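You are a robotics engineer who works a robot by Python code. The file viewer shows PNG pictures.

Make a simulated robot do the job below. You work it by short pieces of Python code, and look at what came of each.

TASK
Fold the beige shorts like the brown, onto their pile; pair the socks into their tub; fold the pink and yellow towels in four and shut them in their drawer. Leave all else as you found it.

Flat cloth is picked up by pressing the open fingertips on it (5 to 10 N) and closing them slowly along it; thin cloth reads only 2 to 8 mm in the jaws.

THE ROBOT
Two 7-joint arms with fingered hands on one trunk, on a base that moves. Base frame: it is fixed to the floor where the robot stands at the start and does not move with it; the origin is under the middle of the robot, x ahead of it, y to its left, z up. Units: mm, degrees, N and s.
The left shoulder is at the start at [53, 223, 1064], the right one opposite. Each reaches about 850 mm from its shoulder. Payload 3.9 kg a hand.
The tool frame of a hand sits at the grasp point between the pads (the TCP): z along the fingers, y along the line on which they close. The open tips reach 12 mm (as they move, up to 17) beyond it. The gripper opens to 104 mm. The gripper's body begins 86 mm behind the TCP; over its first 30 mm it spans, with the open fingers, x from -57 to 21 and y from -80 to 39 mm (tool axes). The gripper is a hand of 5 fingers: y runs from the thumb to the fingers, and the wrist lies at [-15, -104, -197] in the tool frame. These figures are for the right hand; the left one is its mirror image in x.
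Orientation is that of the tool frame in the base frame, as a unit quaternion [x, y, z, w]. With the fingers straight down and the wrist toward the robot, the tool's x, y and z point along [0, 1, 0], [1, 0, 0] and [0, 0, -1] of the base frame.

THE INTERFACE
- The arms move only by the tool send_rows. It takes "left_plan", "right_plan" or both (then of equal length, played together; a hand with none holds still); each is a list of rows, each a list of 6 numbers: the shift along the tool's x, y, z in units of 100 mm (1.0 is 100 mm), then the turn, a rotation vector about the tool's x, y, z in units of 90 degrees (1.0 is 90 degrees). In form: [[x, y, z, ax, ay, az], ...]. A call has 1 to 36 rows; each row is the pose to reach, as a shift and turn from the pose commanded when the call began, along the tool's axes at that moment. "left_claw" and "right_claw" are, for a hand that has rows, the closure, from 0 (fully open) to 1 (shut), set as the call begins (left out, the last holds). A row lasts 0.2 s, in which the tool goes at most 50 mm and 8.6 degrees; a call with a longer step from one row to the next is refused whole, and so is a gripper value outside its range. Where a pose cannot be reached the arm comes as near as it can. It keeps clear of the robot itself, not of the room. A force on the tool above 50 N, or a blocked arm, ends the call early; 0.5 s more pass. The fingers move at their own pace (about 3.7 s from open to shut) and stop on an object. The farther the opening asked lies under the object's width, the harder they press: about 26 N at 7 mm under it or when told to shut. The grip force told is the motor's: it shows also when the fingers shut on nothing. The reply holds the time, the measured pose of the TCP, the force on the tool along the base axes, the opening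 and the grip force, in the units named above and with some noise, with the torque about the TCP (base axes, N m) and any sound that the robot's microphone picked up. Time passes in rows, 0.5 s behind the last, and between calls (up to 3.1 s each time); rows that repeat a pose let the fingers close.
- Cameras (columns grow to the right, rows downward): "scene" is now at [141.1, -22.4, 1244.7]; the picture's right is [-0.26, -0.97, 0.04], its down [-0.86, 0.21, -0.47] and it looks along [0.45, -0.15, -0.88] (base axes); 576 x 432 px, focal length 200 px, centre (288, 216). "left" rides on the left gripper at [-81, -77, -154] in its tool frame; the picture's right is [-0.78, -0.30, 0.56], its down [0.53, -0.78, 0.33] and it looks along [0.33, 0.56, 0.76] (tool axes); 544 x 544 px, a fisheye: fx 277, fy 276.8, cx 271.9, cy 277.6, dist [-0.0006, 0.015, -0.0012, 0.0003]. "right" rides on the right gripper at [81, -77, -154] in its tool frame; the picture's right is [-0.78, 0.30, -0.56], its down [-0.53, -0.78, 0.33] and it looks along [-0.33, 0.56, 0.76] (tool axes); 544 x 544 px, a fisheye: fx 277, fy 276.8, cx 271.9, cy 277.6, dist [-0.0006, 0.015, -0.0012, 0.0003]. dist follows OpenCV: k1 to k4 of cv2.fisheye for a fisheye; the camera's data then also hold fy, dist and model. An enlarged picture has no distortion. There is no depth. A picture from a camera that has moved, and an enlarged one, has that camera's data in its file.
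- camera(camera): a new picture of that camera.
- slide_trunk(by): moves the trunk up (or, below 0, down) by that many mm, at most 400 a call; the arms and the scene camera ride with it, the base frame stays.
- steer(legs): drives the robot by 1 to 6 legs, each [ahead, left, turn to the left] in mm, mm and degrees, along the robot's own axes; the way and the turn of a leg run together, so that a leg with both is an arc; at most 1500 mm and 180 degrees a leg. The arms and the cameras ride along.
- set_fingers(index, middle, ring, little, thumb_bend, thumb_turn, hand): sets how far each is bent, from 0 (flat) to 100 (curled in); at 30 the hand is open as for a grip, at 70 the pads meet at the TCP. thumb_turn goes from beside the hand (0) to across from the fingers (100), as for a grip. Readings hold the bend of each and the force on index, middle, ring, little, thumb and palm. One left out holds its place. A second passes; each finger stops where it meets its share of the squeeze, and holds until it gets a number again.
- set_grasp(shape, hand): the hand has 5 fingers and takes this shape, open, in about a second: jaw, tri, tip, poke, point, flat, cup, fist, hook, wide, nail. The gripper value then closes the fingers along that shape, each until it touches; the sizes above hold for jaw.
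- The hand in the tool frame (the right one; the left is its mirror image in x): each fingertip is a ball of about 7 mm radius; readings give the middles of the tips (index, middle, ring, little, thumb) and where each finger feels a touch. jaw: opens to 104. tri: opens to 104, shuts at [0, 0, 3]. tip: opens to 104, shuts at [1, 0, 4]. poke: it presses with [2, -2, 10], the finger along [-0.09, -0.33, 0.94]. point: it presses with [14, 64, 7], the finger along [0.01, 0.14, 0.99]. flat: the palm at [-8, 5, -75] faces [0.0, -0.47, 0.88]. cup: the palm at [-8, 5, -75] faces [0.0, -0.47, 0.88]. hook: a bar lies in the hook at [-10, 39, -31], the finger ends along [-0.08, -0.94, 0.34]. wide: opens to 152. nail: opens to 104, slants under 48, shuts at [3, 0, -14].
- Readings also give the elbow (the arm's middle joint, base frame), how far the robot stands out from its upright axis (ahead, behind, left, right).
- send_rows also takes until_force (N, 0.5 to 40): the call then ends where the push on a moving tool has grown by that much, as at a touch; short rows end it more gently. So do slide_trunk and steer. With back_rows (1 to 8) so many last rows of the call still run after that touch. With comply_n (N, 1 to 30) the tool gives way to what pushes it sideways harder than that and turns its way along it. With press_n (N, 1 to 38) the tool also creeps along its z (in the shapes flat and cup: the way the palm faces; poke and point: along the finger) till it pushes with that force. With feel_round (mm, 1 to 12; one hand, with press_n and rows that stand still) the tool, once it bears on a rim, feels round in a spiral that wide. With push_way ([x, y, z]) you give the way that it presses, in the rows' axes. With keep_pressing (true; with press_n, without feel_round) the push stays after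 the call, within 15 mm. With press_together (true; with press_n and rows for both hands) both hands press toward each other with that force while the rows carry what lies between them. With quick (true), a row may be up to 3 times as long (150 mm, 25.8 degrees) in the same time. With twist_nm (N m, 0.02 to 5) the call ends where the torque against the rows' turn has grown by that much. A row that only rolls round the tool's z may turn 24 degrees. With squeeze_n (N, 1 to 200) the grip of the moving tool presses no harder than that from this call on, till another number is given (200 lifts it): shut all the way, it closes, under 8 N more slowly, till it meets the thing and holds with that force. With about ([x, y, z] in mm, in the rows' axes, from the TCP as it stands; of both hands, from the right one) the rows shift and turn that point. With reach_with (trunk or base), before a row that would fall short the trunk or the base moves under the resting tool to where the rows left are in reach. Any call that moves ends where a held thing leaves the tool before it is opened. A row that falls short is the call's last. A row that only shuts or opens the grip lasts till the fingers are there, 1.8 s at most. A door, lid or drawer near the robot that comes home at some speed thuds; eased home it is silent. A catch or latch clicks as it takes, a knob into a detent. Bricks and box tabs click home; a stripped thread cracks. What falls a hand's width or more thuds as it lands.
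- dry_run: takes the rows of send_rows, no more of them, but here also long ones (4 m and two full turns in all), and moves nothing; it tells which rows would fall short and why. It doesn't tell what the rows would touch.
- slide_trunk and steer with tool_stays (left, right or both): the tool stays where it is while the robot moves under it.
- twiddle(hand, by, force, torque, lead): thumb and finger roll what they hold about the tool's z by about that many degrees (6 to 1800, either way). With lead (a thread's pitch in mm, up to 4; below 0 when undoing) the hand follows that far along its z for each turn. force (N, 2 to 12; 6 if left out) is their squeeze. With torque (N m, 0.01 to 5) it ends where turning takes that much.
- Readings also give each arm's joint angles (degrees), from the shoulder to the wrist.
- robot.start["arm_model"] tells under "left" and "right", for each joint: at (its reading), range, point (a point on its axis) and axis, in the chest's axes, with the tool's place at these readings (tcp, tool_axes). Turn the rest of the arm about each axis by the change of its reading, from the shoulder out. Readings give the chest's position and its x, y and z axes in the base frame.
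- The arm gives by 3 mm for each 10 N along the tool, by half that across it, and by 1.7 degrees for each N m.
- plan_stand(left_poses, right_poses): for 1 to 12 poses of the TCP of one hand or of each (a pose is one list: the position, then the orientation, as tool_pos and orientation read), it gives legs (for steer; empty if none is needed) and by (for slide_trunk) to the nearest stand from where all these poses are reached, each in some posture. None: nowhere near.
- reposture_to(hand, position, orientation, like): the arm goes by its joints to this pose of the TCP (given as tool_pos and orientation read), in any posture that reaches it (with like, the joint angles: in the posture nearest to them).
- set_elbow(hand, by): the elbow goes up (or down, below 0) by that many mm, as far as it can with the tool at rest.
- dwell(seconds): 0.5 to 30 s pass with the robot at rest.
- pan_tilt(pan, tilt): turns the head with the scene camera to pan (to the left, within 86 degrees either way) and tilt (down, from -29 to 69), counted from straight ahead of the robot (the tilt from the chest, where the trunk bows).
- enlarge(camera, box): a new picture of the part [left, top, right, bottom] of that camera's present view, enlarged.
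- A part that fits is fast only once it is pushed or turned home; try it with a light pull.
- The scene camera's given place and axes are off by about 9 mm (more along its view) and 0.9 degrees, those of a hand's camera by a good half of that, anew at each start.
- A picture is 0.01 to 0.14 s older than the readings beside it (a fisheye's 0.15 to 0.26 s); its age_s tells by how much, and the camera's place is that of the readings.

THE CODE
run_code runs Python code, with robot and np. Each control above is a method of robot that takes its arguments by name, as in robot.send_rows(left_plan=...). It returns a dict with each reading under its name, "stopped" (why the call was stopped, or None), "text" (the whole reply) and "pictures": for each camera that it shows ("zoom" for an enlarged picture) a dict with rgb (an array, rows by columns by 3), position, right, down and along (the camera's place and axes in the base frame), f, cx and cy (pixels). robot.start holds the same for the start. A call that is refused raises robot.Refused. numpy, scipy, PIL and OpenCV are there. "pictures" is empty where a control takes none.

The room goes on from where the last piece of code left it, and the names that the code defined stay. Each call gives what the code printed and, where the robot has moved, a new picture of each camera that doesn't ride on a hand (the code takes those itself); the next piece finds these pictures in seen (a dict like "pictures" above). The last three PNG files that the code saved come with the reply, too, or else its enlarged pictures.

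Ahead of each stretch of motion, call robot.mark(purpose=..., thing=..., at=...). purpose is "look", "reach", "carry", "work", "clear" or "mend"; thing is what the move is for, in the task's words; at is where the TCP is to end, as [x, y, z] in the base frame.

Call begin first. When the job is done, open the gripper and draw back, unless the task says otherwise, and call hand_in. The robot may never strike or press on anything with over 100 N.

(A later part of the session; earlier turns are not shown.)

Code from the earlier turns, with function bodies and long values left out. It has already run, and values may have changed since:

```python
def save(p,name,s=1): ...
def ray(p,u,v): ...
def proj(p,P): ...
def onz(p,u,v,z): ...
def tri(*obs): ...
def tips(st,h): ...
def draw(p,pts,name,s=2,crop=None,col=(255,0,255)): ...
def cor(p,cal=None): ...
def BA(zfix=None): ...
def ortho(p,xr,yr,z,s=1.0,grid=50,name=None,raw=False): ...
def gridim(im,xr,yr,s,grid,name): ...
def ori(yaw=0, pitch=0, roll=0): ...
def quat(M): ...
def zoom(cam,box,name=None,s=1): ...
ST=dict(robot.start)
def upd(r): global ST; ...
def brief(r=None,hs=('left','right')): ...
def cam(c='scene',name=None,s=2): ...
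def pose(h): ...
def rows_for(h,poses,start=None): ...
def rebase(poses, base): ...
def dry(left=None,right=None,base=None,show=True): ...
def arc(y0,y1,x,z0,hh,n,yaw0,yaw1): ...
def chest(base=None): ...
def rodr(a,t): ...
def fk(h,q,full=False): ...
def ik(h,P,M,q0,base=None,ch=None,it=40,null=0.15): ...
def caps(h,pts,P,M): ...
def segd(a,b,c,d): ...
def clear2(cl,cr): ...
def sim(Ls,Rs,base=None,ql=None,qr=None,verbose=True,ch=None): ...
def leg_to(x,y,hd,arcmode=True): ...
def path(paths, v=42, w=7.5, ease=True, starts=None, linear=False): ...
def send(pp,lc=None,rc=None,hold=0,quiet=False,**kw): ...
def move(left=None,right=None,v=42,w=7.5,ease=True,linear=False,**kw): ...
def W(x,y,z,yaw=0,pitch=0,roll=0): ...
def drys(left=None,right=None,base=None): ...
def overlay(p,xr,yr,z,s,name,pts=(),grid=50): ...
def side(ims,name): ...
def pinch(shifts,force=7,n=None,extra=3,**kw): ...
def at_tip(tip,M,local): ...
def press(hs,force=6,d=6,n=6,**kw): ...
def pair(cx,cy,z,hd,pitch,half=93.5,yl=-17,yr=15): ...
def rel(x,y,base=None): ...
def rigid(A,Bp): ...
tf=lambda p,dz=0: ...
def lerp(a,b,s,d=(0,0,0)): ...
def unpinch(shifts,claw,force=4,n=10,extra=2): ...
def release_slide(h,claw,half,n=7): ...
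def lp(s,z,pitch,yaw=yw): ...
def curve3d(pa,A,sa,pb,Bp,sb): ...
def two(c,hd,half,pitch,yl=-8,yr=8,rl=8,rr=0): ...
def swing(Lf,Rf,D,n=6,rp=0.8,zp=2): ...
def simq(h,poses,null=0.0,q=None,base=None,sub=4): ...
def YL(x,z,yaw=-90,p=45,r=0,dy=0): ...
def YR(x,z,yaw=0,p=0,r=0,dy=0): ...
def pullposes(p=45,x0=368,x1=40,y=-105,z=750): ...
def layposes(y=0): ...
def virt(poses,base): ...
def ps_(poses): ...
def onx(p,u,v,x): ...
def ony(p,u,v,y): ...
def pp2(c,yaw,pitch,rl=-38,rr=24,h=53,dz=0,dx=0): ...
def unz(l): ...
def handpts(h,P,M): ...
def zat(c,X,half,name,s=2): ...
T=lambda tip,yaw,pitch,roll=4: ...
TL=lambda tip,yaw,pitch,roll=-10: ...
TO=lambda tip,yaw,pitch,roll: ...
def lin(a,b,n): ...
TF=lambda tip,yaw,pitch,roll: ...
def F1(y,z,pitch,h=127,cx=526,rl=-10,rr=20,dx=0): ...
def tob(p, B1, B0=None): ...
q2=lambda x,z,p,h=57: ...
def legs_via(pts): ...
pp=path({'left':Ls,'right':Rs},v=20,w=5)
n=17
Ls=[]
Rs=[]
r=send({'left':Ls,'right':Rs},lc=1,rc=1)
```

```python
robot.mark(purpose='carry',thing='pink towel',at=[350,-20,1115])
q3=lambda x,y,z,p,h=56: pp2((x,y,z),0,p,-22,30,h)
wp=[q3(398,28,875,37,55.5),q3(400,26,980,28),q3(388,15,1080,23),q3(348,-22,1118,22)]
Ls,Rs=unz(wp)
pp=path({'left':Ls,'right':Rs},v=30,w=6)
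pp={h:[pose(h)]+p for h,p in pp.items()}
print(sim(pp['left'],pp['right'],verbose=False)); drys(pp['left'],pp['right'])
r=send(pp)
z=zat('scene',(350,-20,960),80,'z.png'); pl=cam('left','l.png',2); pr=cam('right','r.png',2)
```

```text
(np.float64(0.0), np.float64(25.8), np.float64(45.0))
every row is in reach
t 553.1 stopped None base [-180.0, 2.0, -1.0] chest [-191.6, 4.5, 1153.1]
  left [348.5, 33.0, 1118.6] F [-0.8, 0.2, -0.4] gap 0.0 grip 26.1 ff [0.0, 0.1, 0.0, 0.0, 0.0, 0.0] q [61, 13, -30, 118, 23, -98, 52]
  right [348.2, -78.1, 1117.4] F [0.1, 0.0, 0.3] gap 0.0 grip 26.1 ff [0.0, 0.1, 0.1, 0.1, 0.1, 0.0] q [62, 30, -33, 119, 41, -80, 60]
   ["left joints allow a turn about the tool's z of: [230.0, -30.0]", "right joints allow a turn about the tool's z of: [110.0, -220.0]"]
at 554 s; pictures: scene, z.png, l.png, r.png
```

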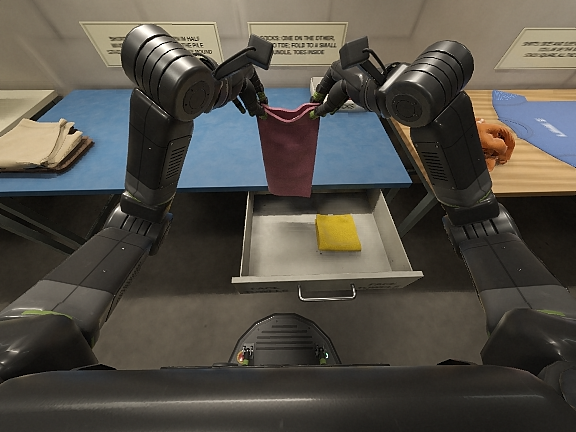

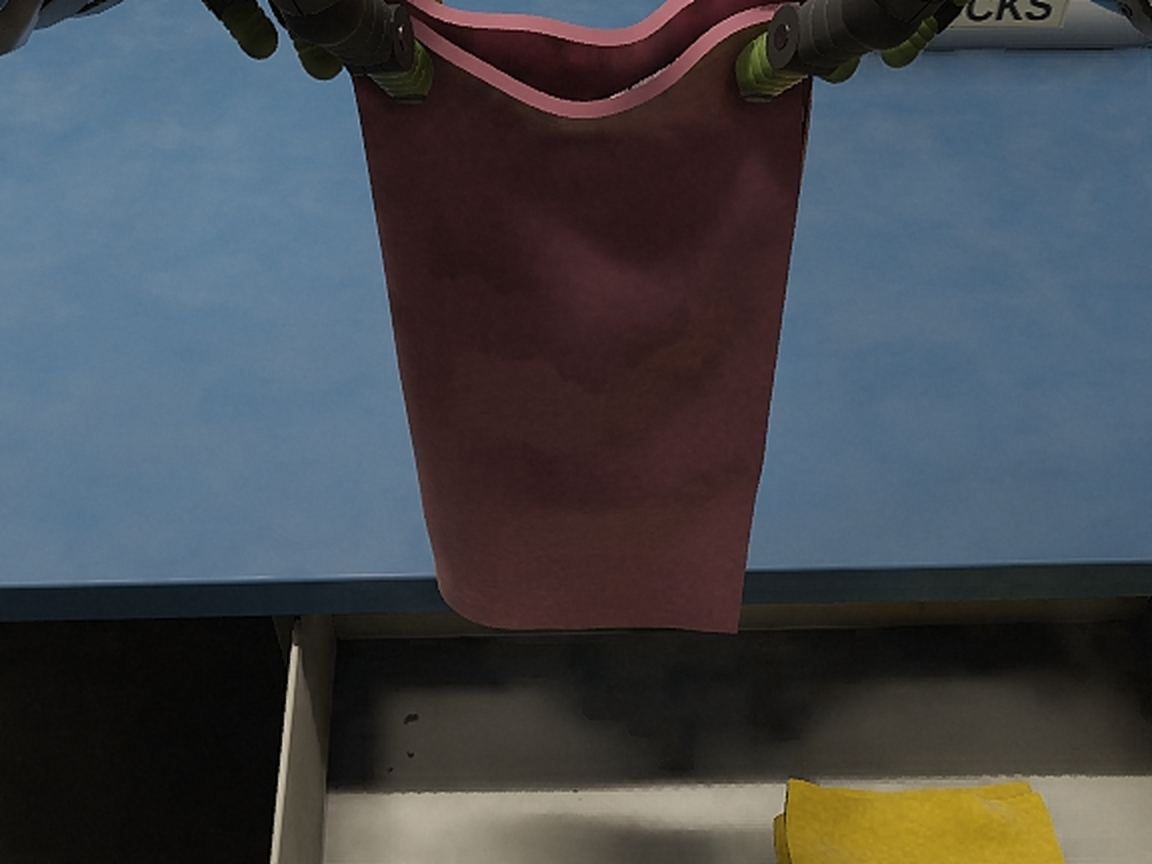

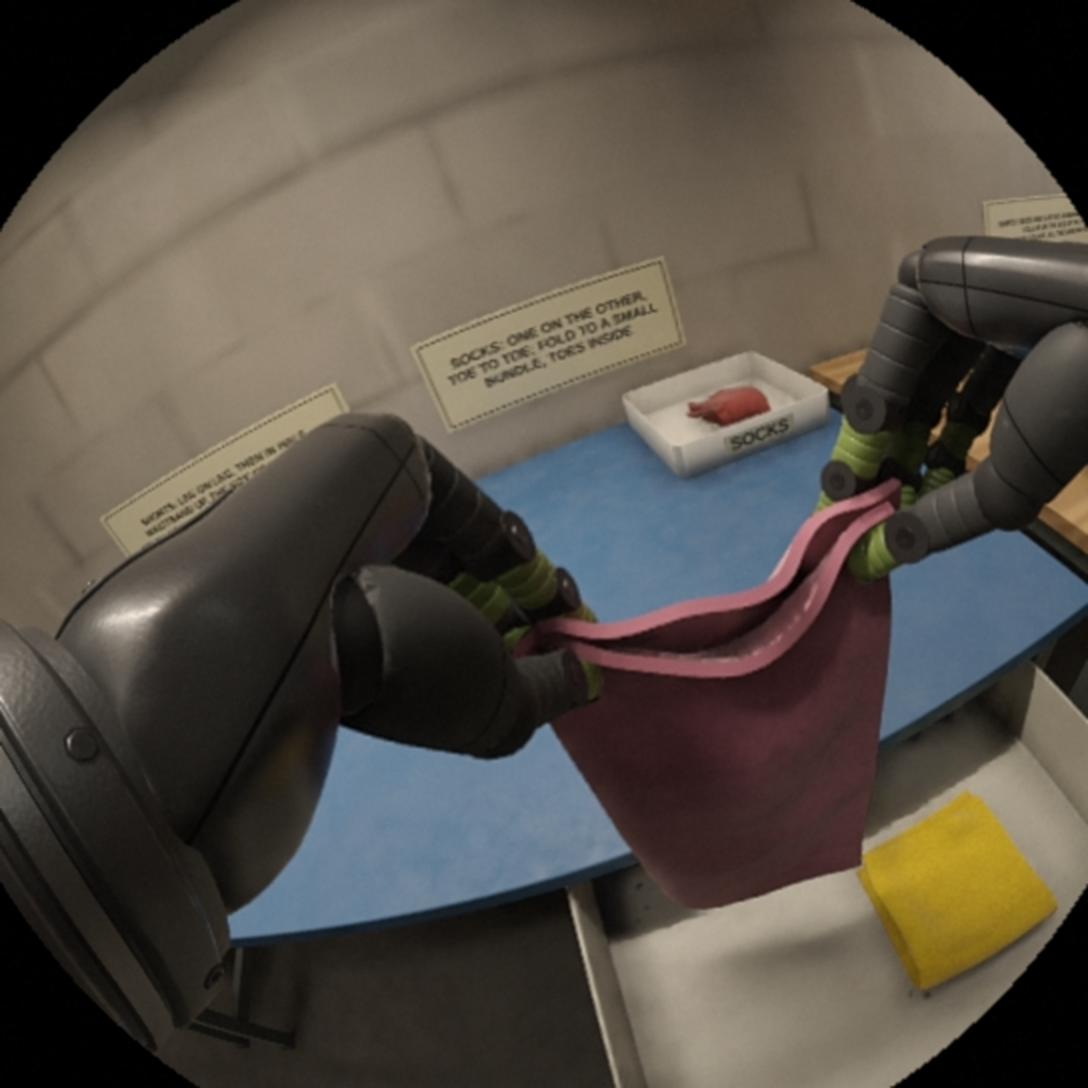

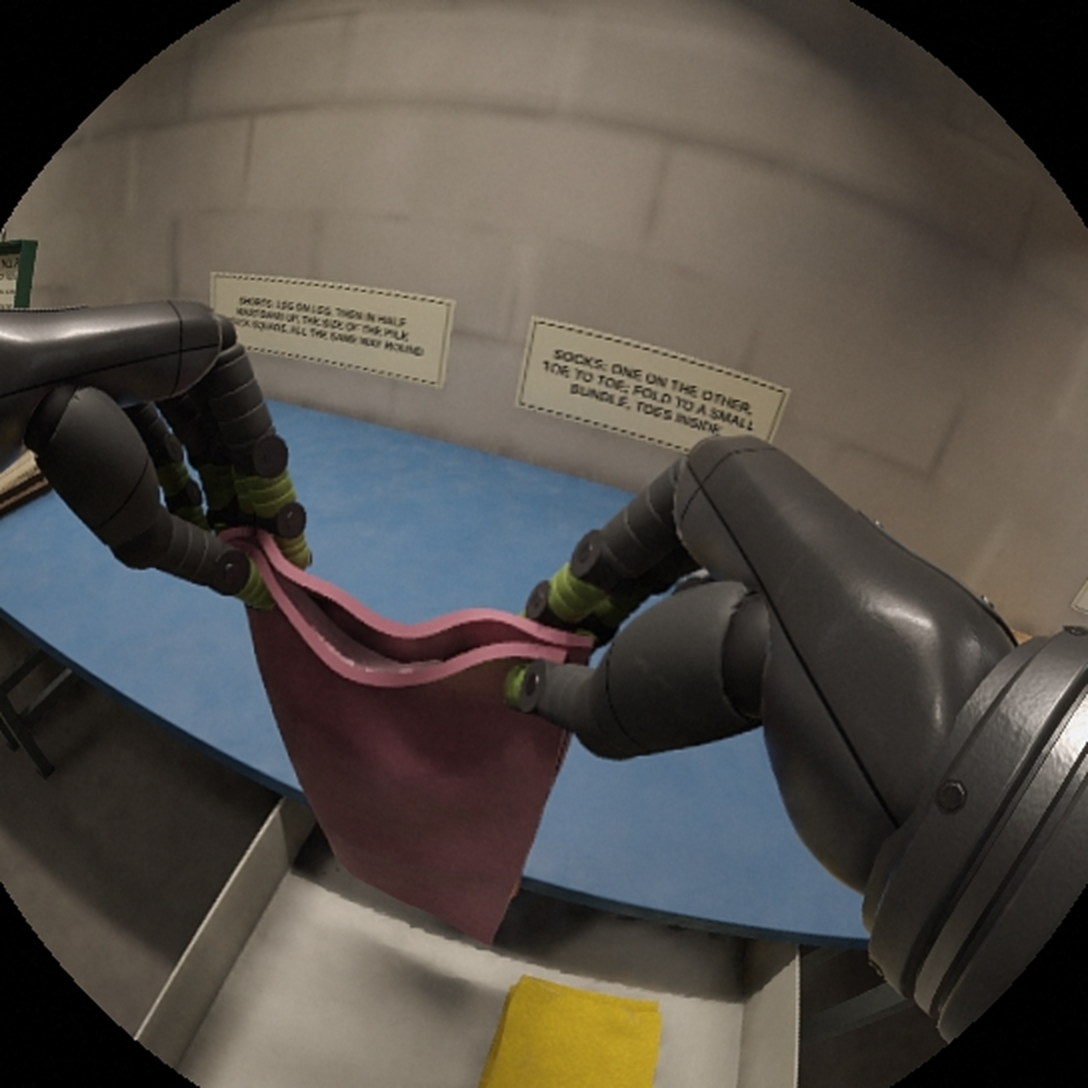

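```python
X=tri((cor(z),737/2,633/2),(cor(pl),861/2,866/2),(cor(pr),490/2,945/2)); print(X)
dzz=float(np.clip((1118-X[0][2])-272,-8,12)); print(dzz)
cy2=-31
robot.mark(purpose='work',thing='pink towel',at=[195,cy2,840])
wp=[q3(355,-28,1060,22,57),q3(366,cy2,975+dzz,20,57.5),q3(350,cy2,940+dzz,20,57.5),q3(265,cy2,903+dzz,18,57.5),q3(195,cy2,838+dzz,14,57.5)]
Ls,Rs=unz(wp)
pp=path({'left':Ls,'right':Rs},v=28,w=6)
print(sim(pp['left'],pp['right'],verbose=False)); drys(pp['left'],pp['right'])
r=send(pp); print(r['left_elbow'],r['right_elbow'])
pl=cam('left','l.png',2); pr=cam('right','r.png',2); z=zat('scene',(290,-60,700),55,'z.png')
```

```text
(array([315.7, -88.9, 874. ]), [2.5, 9.4, 8.0])
-8.0
(np.float64(0.0), np.float64(9.9), np.float64(45.0))
every row is in reach
t 558.5 stopped None base [-180.0, 1.9, -1.0] chest [-194.3, 4.4, 1153.6]
  left [193.9, 26.2, 830.3] F [-0.5, 0.1, -0.3] gap 0.0 grip 26.4 ff [0.0, 0.1, 0.0, 0.0, 0.0, 0.0] q [10, 24, -45, 133, -7, -73, 62]
  right [194.0, -89.3, 830.7] F [0.2, 0.4, 0.4] gap 0.0 grip 26.4 ff [0.0, 0.0, 0.0, 0.0, 0.1, 0.0] q [6, 42, -37, 134, 10, -53, 66]
   ["left joints allow a turn about the tool's z of: [80.0, -60.0]", "right joints allow a turn about the tool's z of: [70.0, -50.0]"]
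[-95.0, 349.0, 852.0] [-132.0, -431.0, 903.0]
at 559 s; pictures: scene, l.png, r.png, z.png
```

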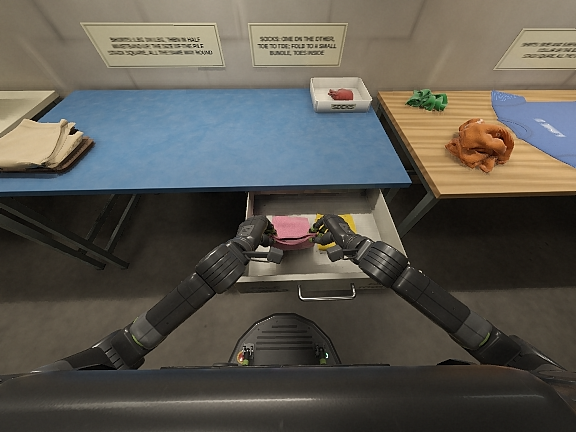

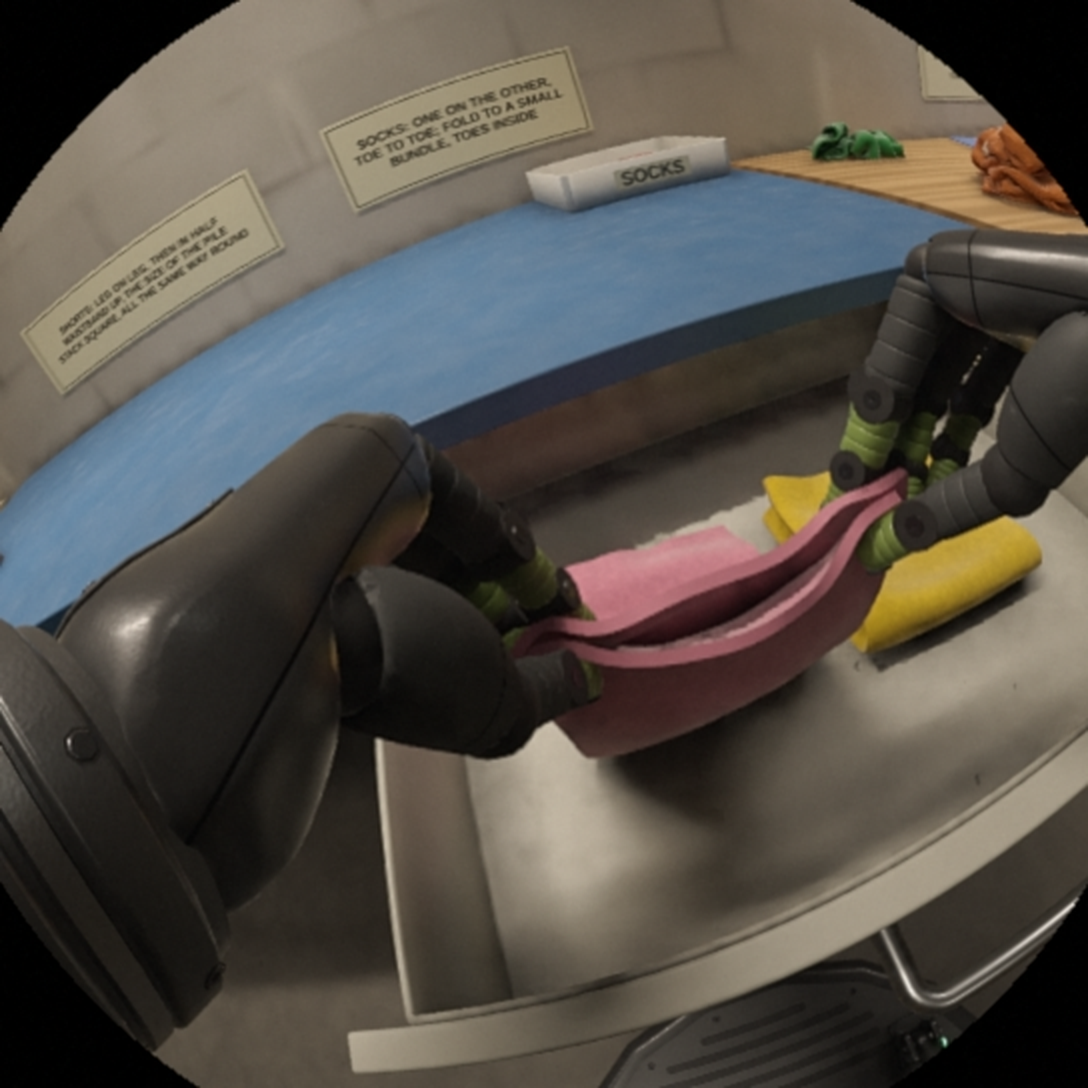

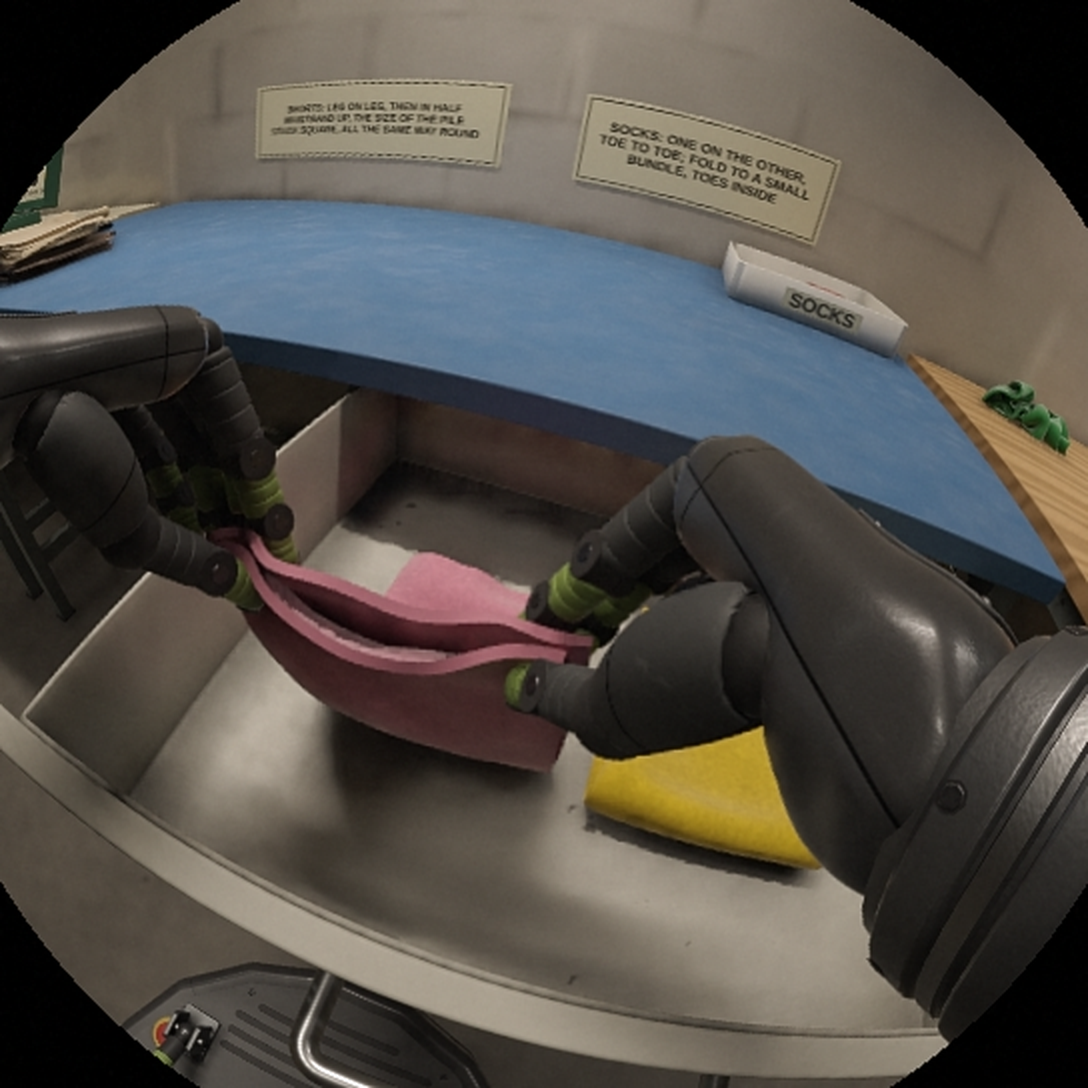

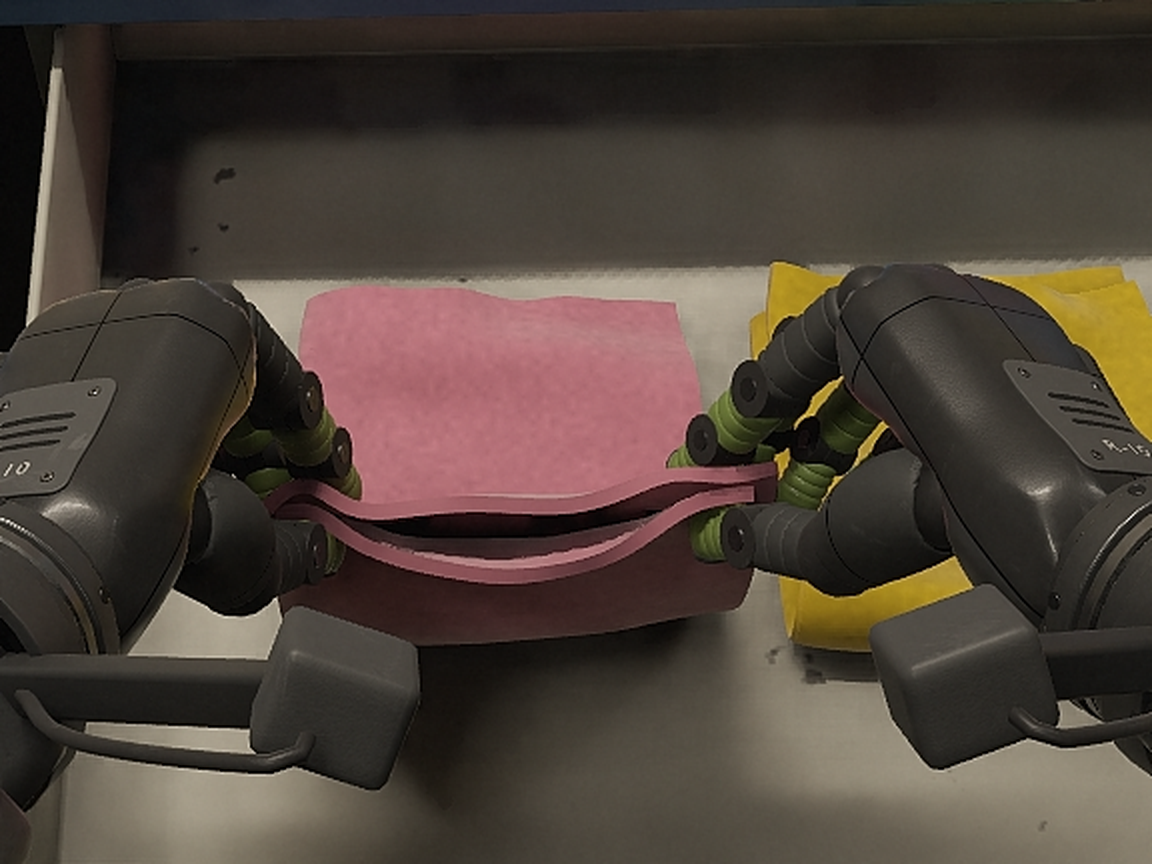

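```python
z2=zat('scene',(330,-30,685),26,'z2.png'); zl=zoom('left',(270,235,400,335),'zl.png',2); zr=zoom('right',(180,255,285,335),'zr.png',2)
print(tri((cor(z),676/2,303/2),(cor(pl),722/2,526/2)))
E=curve3d(z,[(307,300),(340,287),(400,286),(460,289),(510,299),(560,296)],2,pr,[(405,562),(420,552),(450,557),(480,570),(500,585),(530,598)],2)
```

```text
(array([ 361.4, -103.1,  676.3]), [1.6, 1.6])
(307, 300) (array([362. ,  37.9, 681.4]), [0.0, 0.0])
(340, 287) (array([365.3,  25.1, 684.9]), [0.0, 0.0])
(400, 286) (array([360.9,   2.1, 691.2]), [0.0, 0.0])
(460, 289) (array([368.7, -21. , 676.5]), [0.0, 0.0])
(510, 299) (array([365.5, -40.3, 673.5]), [0.0, 0.0])
(560, 296) (array([362.7, -57.9, 676.3]), [2.2, 2.2])
at 559 s; pictures: z2.png, zl.png, zr.png
```

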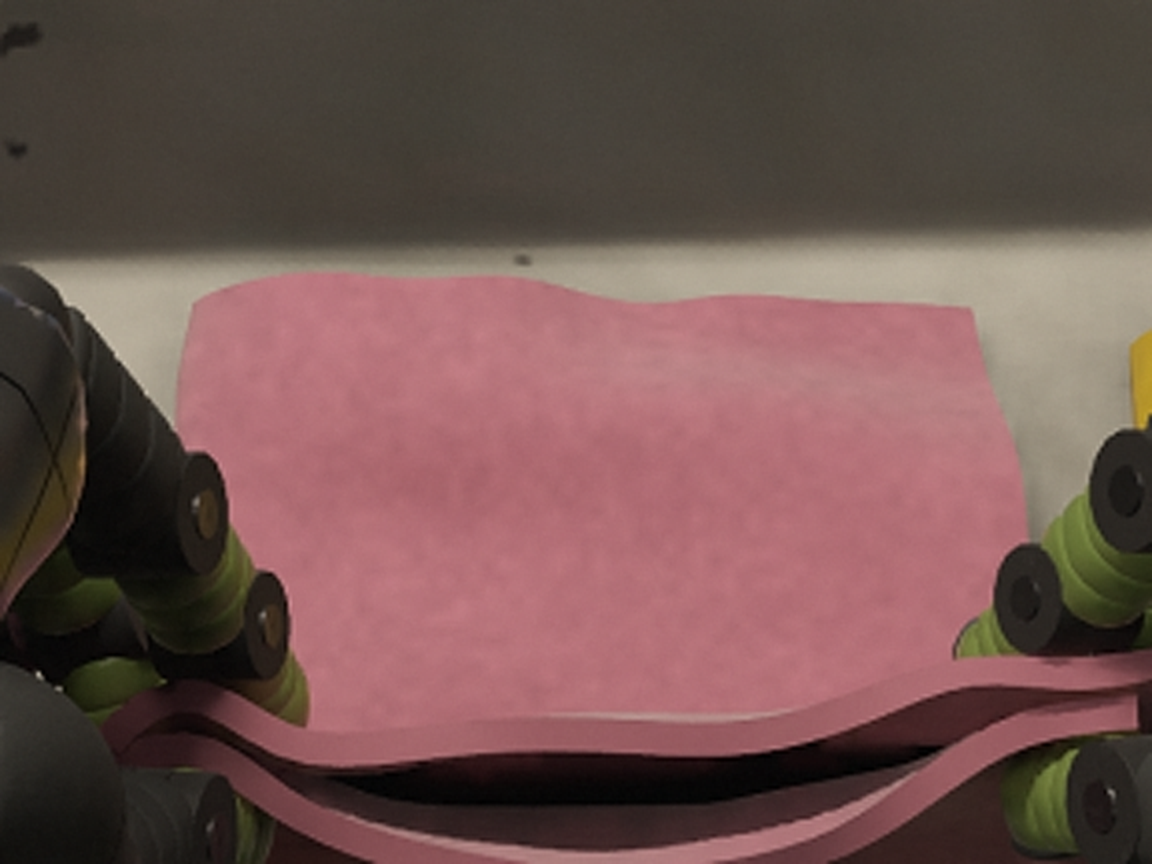

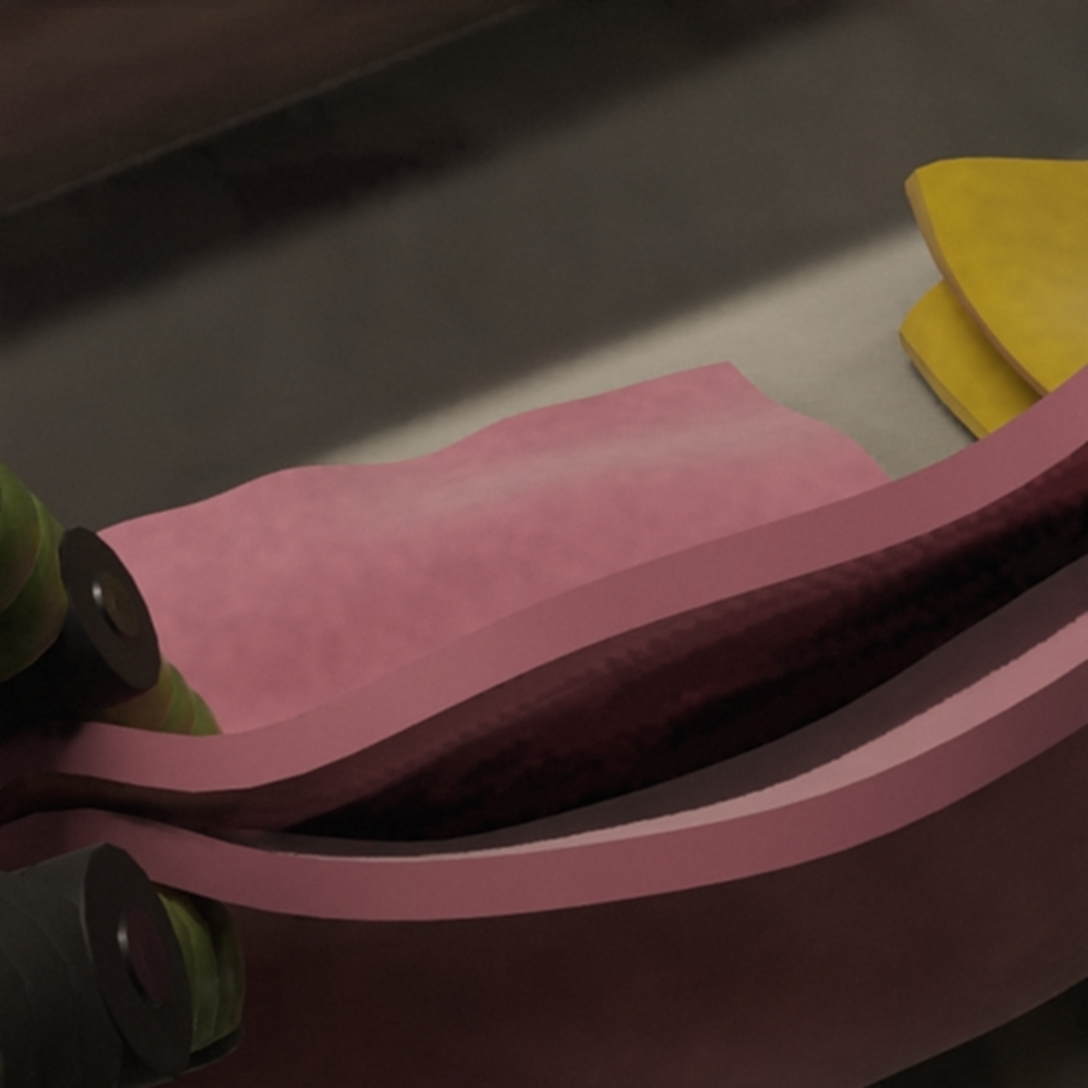

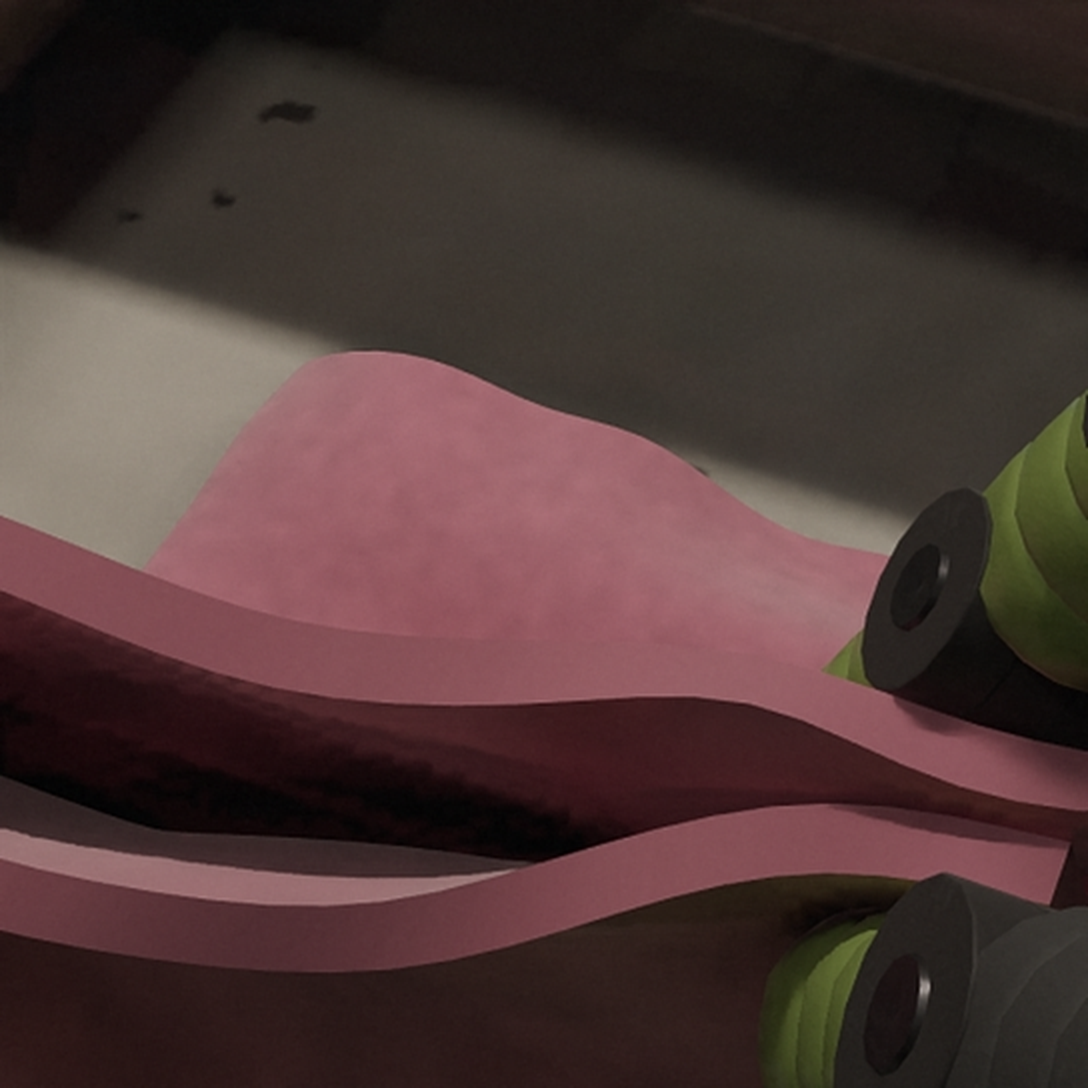

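```python
E=curve3d(z2,[(972,309),(980,345),(990,385),(1002,408),(1012,432),(1020,462),(1025,495),(1028,540)],2,zl,[(727,362),(745,378),(762,394),(780,405),(800,412),(825,423),(850,438),(870,458),(890,480),(910,500)],2)
print()
E=curve3d(z2,[(192,303),(184,345),(177,390),(176,425)],2,zr,[(305,362),(270,398),(235,440),(200,495),(147,570)],2)
z3=zoom('right',(245,330,305,395),'z3.png',2); z4=zoom('left',(260,330,320,395),'z4.png',2)
```

```text
(972, 309) (array([ 360.2, -103.9,  675.9]), [0.0, 0.0])
(980, 345) (array([ 351.6, -104.5,  677. ]), [0.0, 0.0])
(990, 385) (array([ 338.1, -104.3,  684.6]), [0.0, 0.0])
(1002, 408) (array([ 331.7, -105.7,  686.9]), [0.0, 0.0])
(1012, 432) (array([ 325.6, -106.7,  688.6]), [0.0, 0.0])
(1020, 462) (array([ 319.3, -107.5,  688.8]), [0.0, 0.0])
(1025, 495) (array([ 312.3, -107.7,  689.2]), [0.0, 0.0])
(1028, 540) (array([ 300.4, -105.7,  695.8]), [1.2, 1.2])

(192, 303) (array([361.3,  38.2, 681.9]), [0.3, 0.3])
(184, 345) (array([352.4,  39.4, 682.1]), [0.0, 0.0])
(177, 390) (array([343.5,  40.6, 681.1]), [0.0, 0.0])
(176, 425) (array([336.5,  40.7, 680.4]), [0.0, 0.0])
at 559 s; pictures: z3.png, z4.png
```

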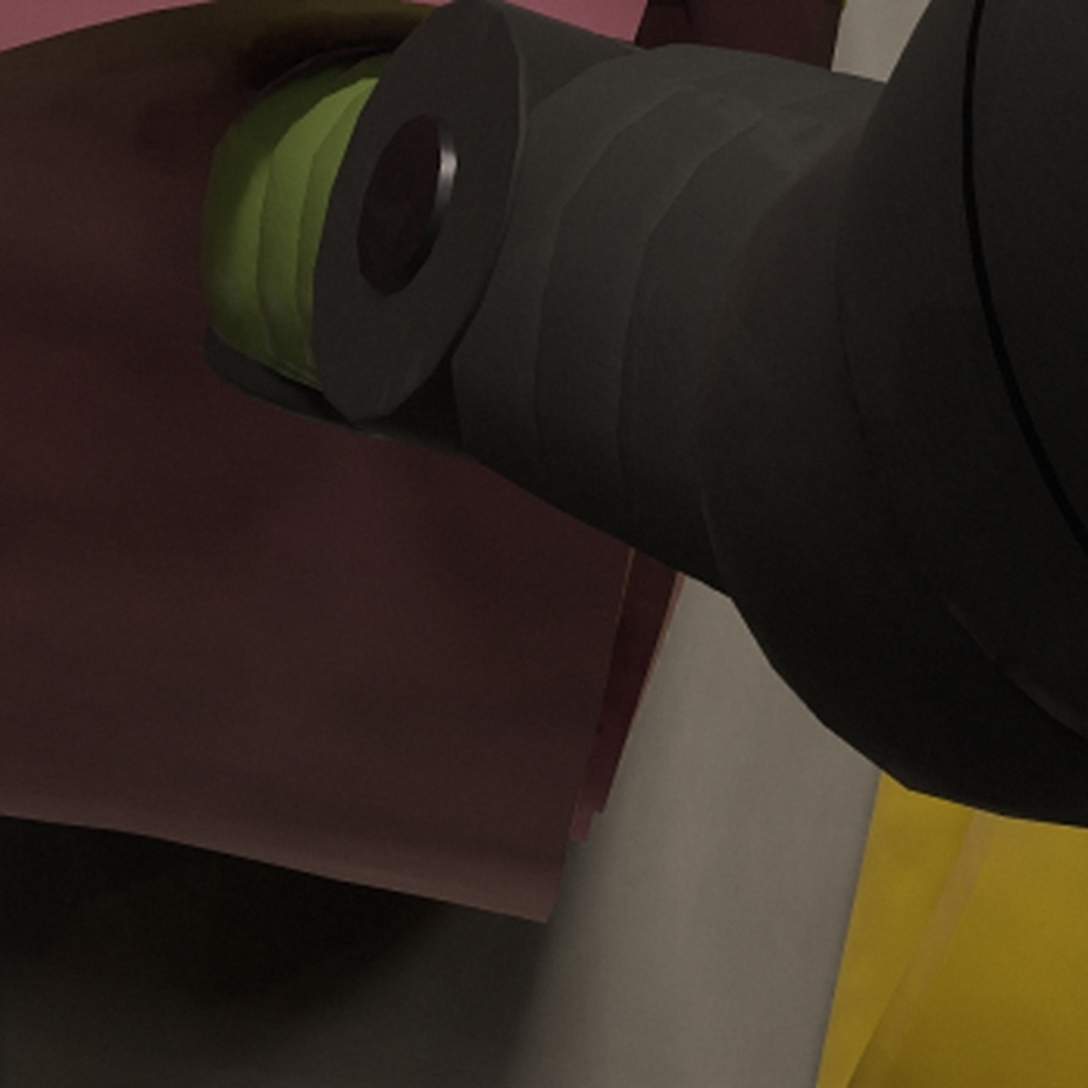

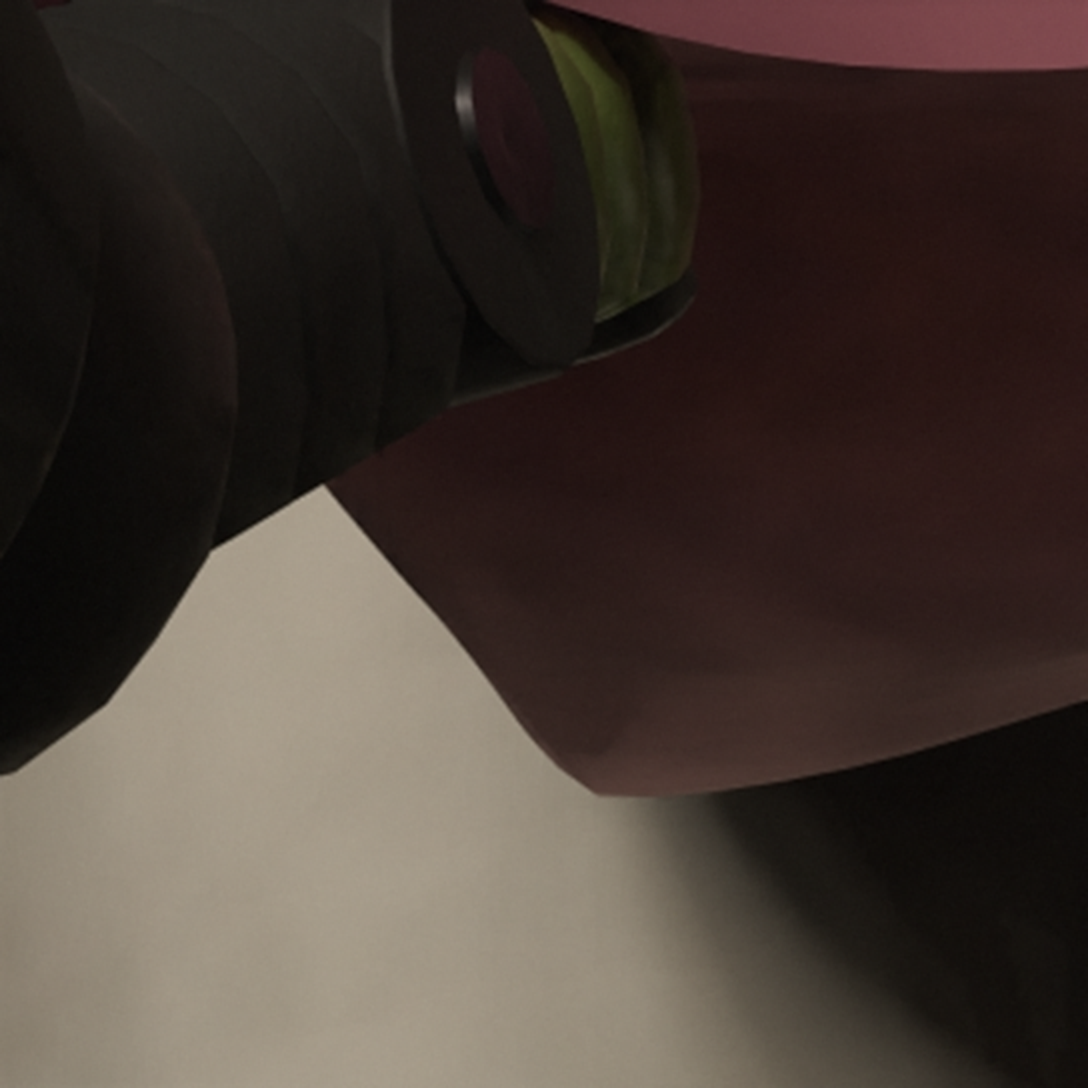

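```python
robot.mark(purpose='mend',thing='pink towel',at=[372,cy2,968])
wp=[q3(245,cy2,885,17,57.5),q3(300,cy2,935,20,57.5),q3(345,cy2,968,20,57.5),q3(374,cy2,970,20,57.5)]
Ls,Rs=unz(wp)
pp=path({'left':Ls,'right':Rs},v=26,w=6)
pa={h:p[:4] for h,p in pp.items()}; pb={h:p[4:] for h,p in pp.items()}
print(pa['left'][-1][0].round())
r=send(pa)
z=zat('scene',(300,-30,700),40,'z.png'); pl=cam('left','l.png',2); pr=cam('right','r.png',2)
```

```text
[252.  26. 892.]
t 560.5 stopped None base [-180.0, 1.9, -1.0] chest [-193.7, 4.4, 1153.7]
  left [252.4, 26.3, 892.1] F [-0.8, 0.5, -0.1] gap 0.0 grip 26.0 ff [0.0, 0.0, 0.1, 0.0, 0.0, 0.1] q [23, 22, -41, 131, 2, -78, 58]
  right [251.3, -88.3, 891.3] F [0.0, -0.3, 0.2] gap 0.0 grip 26.2 ff [0.0, 0.0, 0.0, 0.0, 0.0, 0.0] q [20, 40, -36, 132, 18, -58, 63]
   ["left joints allow a turn about the tool's z of: [330.0, -50.0]", "right joints allow a turn about the tool's z of: [60.0, -40.0]"]
at 561 s; pictures: scene, z.png, l.png, r.png
```

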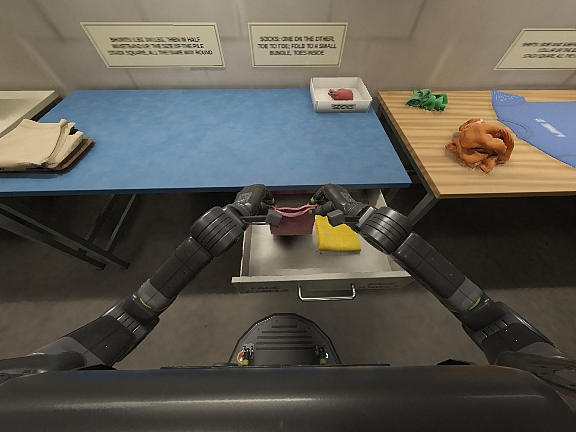

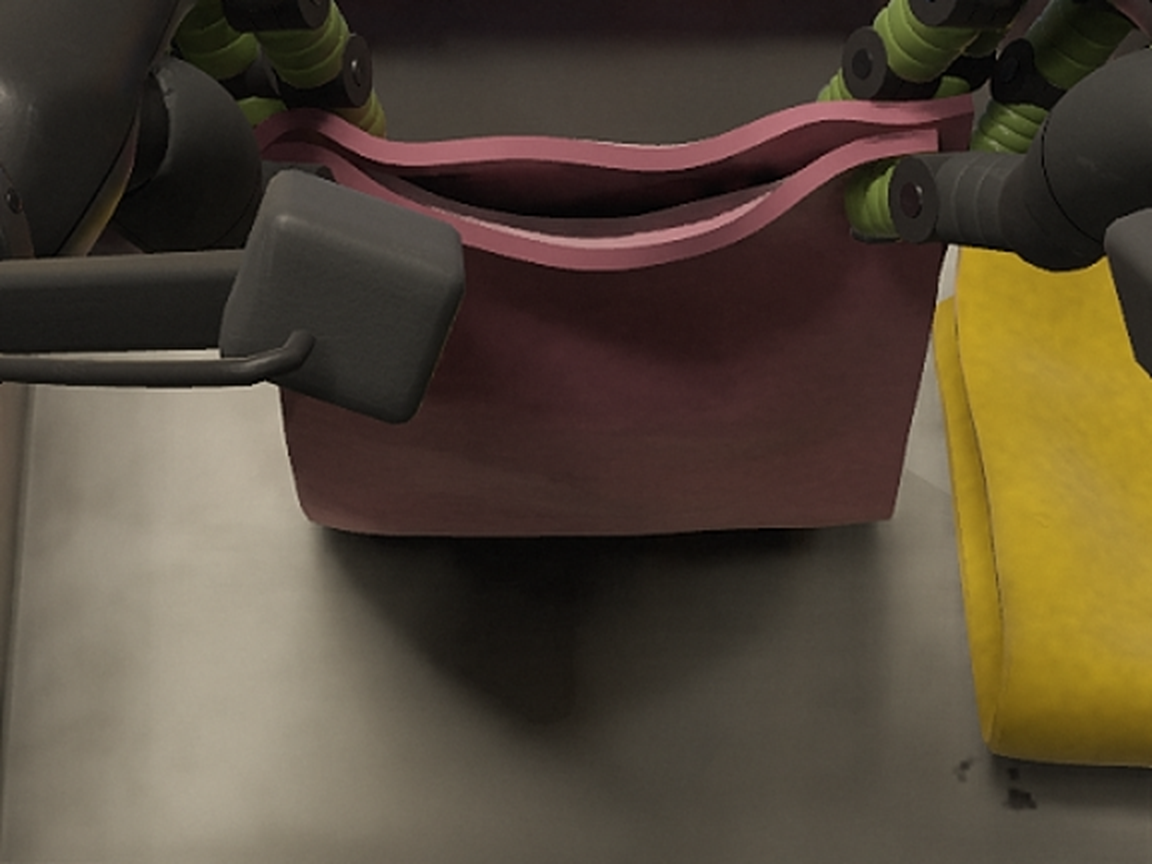

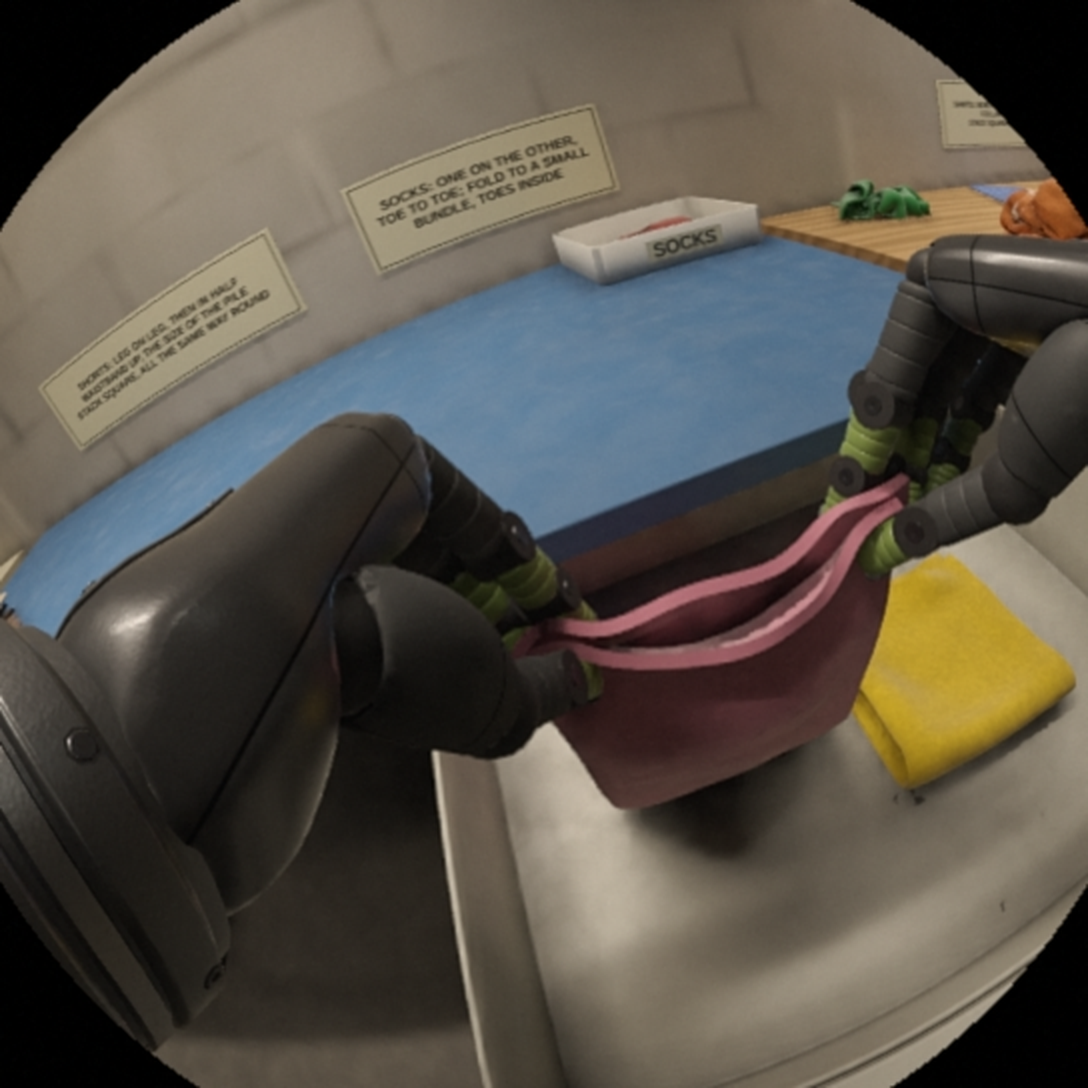

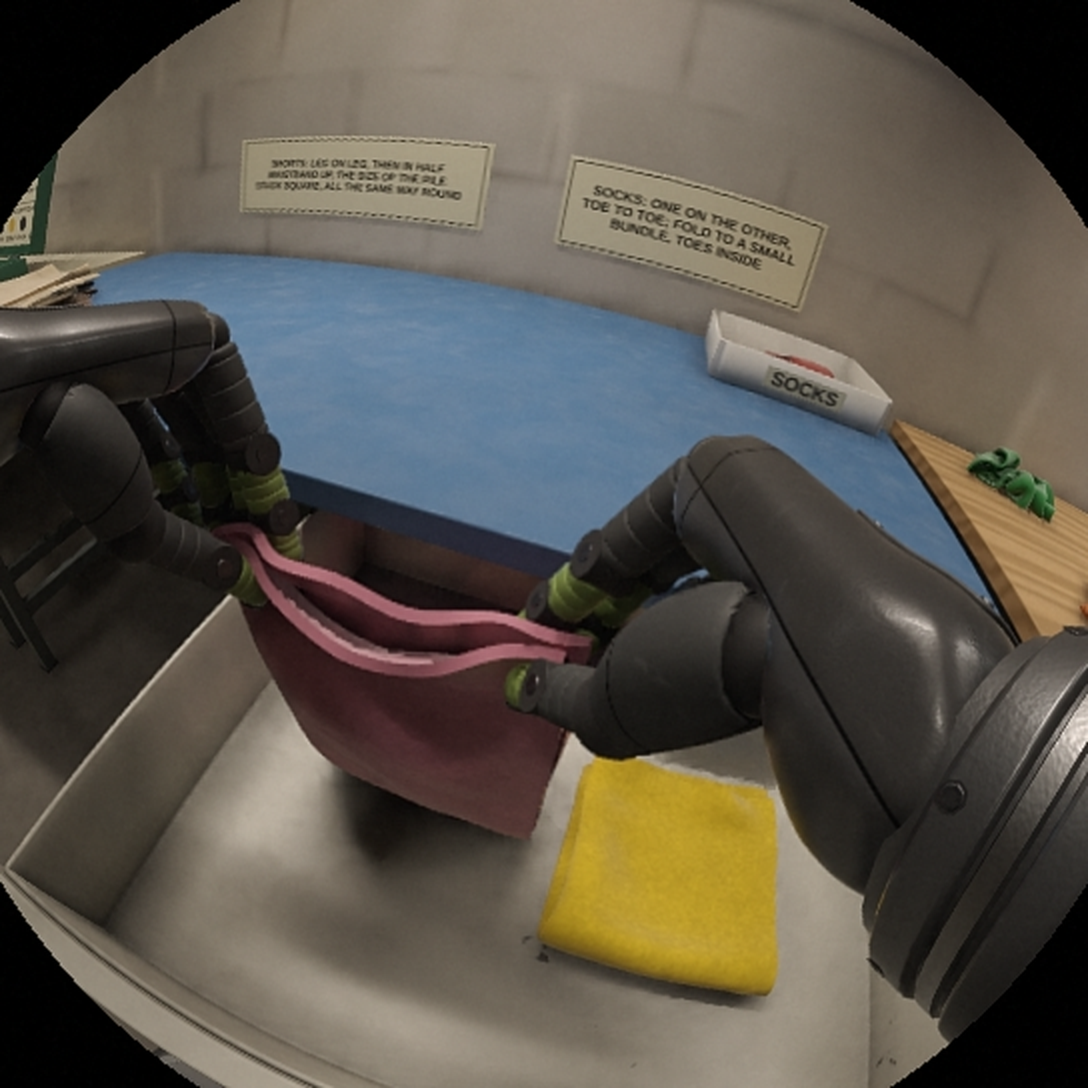

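```python
Ls,Rs=unz([q3(322,cy2,920,20,57.5)])
r=move(left=Ls,right=Rs,v=24)
z=zat('scene',(320,-30,690),36,'z.png'); zl=zat('left',(325,-40,680),70,'zl.png'); zr=zat('right',(325,-40,680),70,'zr.png')
```

```text
t 562.9 stopped None base [-180.0, 1.9, -1.0] chest [-192.9, 4.4, 1153.7]
  left [321.6, 26.9, 919.8] F [-0.8, 0.0, -0.5] gap 0.0 grip 26.3 ff [0.1, 0.0, 0.0, 0.0, 0.0, 0.0] q [32, 19, -38, 121, 8, -75, 54]
  right [321.7, -88.7, 920.3] F [0.1, -0.1, 0.2] gap 0.0 grip 26.2 ff [0.0, 0.1, 0.0, 0.1, 0.0, 0.0] q [31, 36, -36, 121, 25, -57, 58]
   ["left joints allow a turn about the tool's z of: [240.0, -60.0]", "right joints allow a turn about the tool's z of: [70.0, -40.0]"]
at 563 s; pictures: scene, z.png, zl.png, zr.png
```

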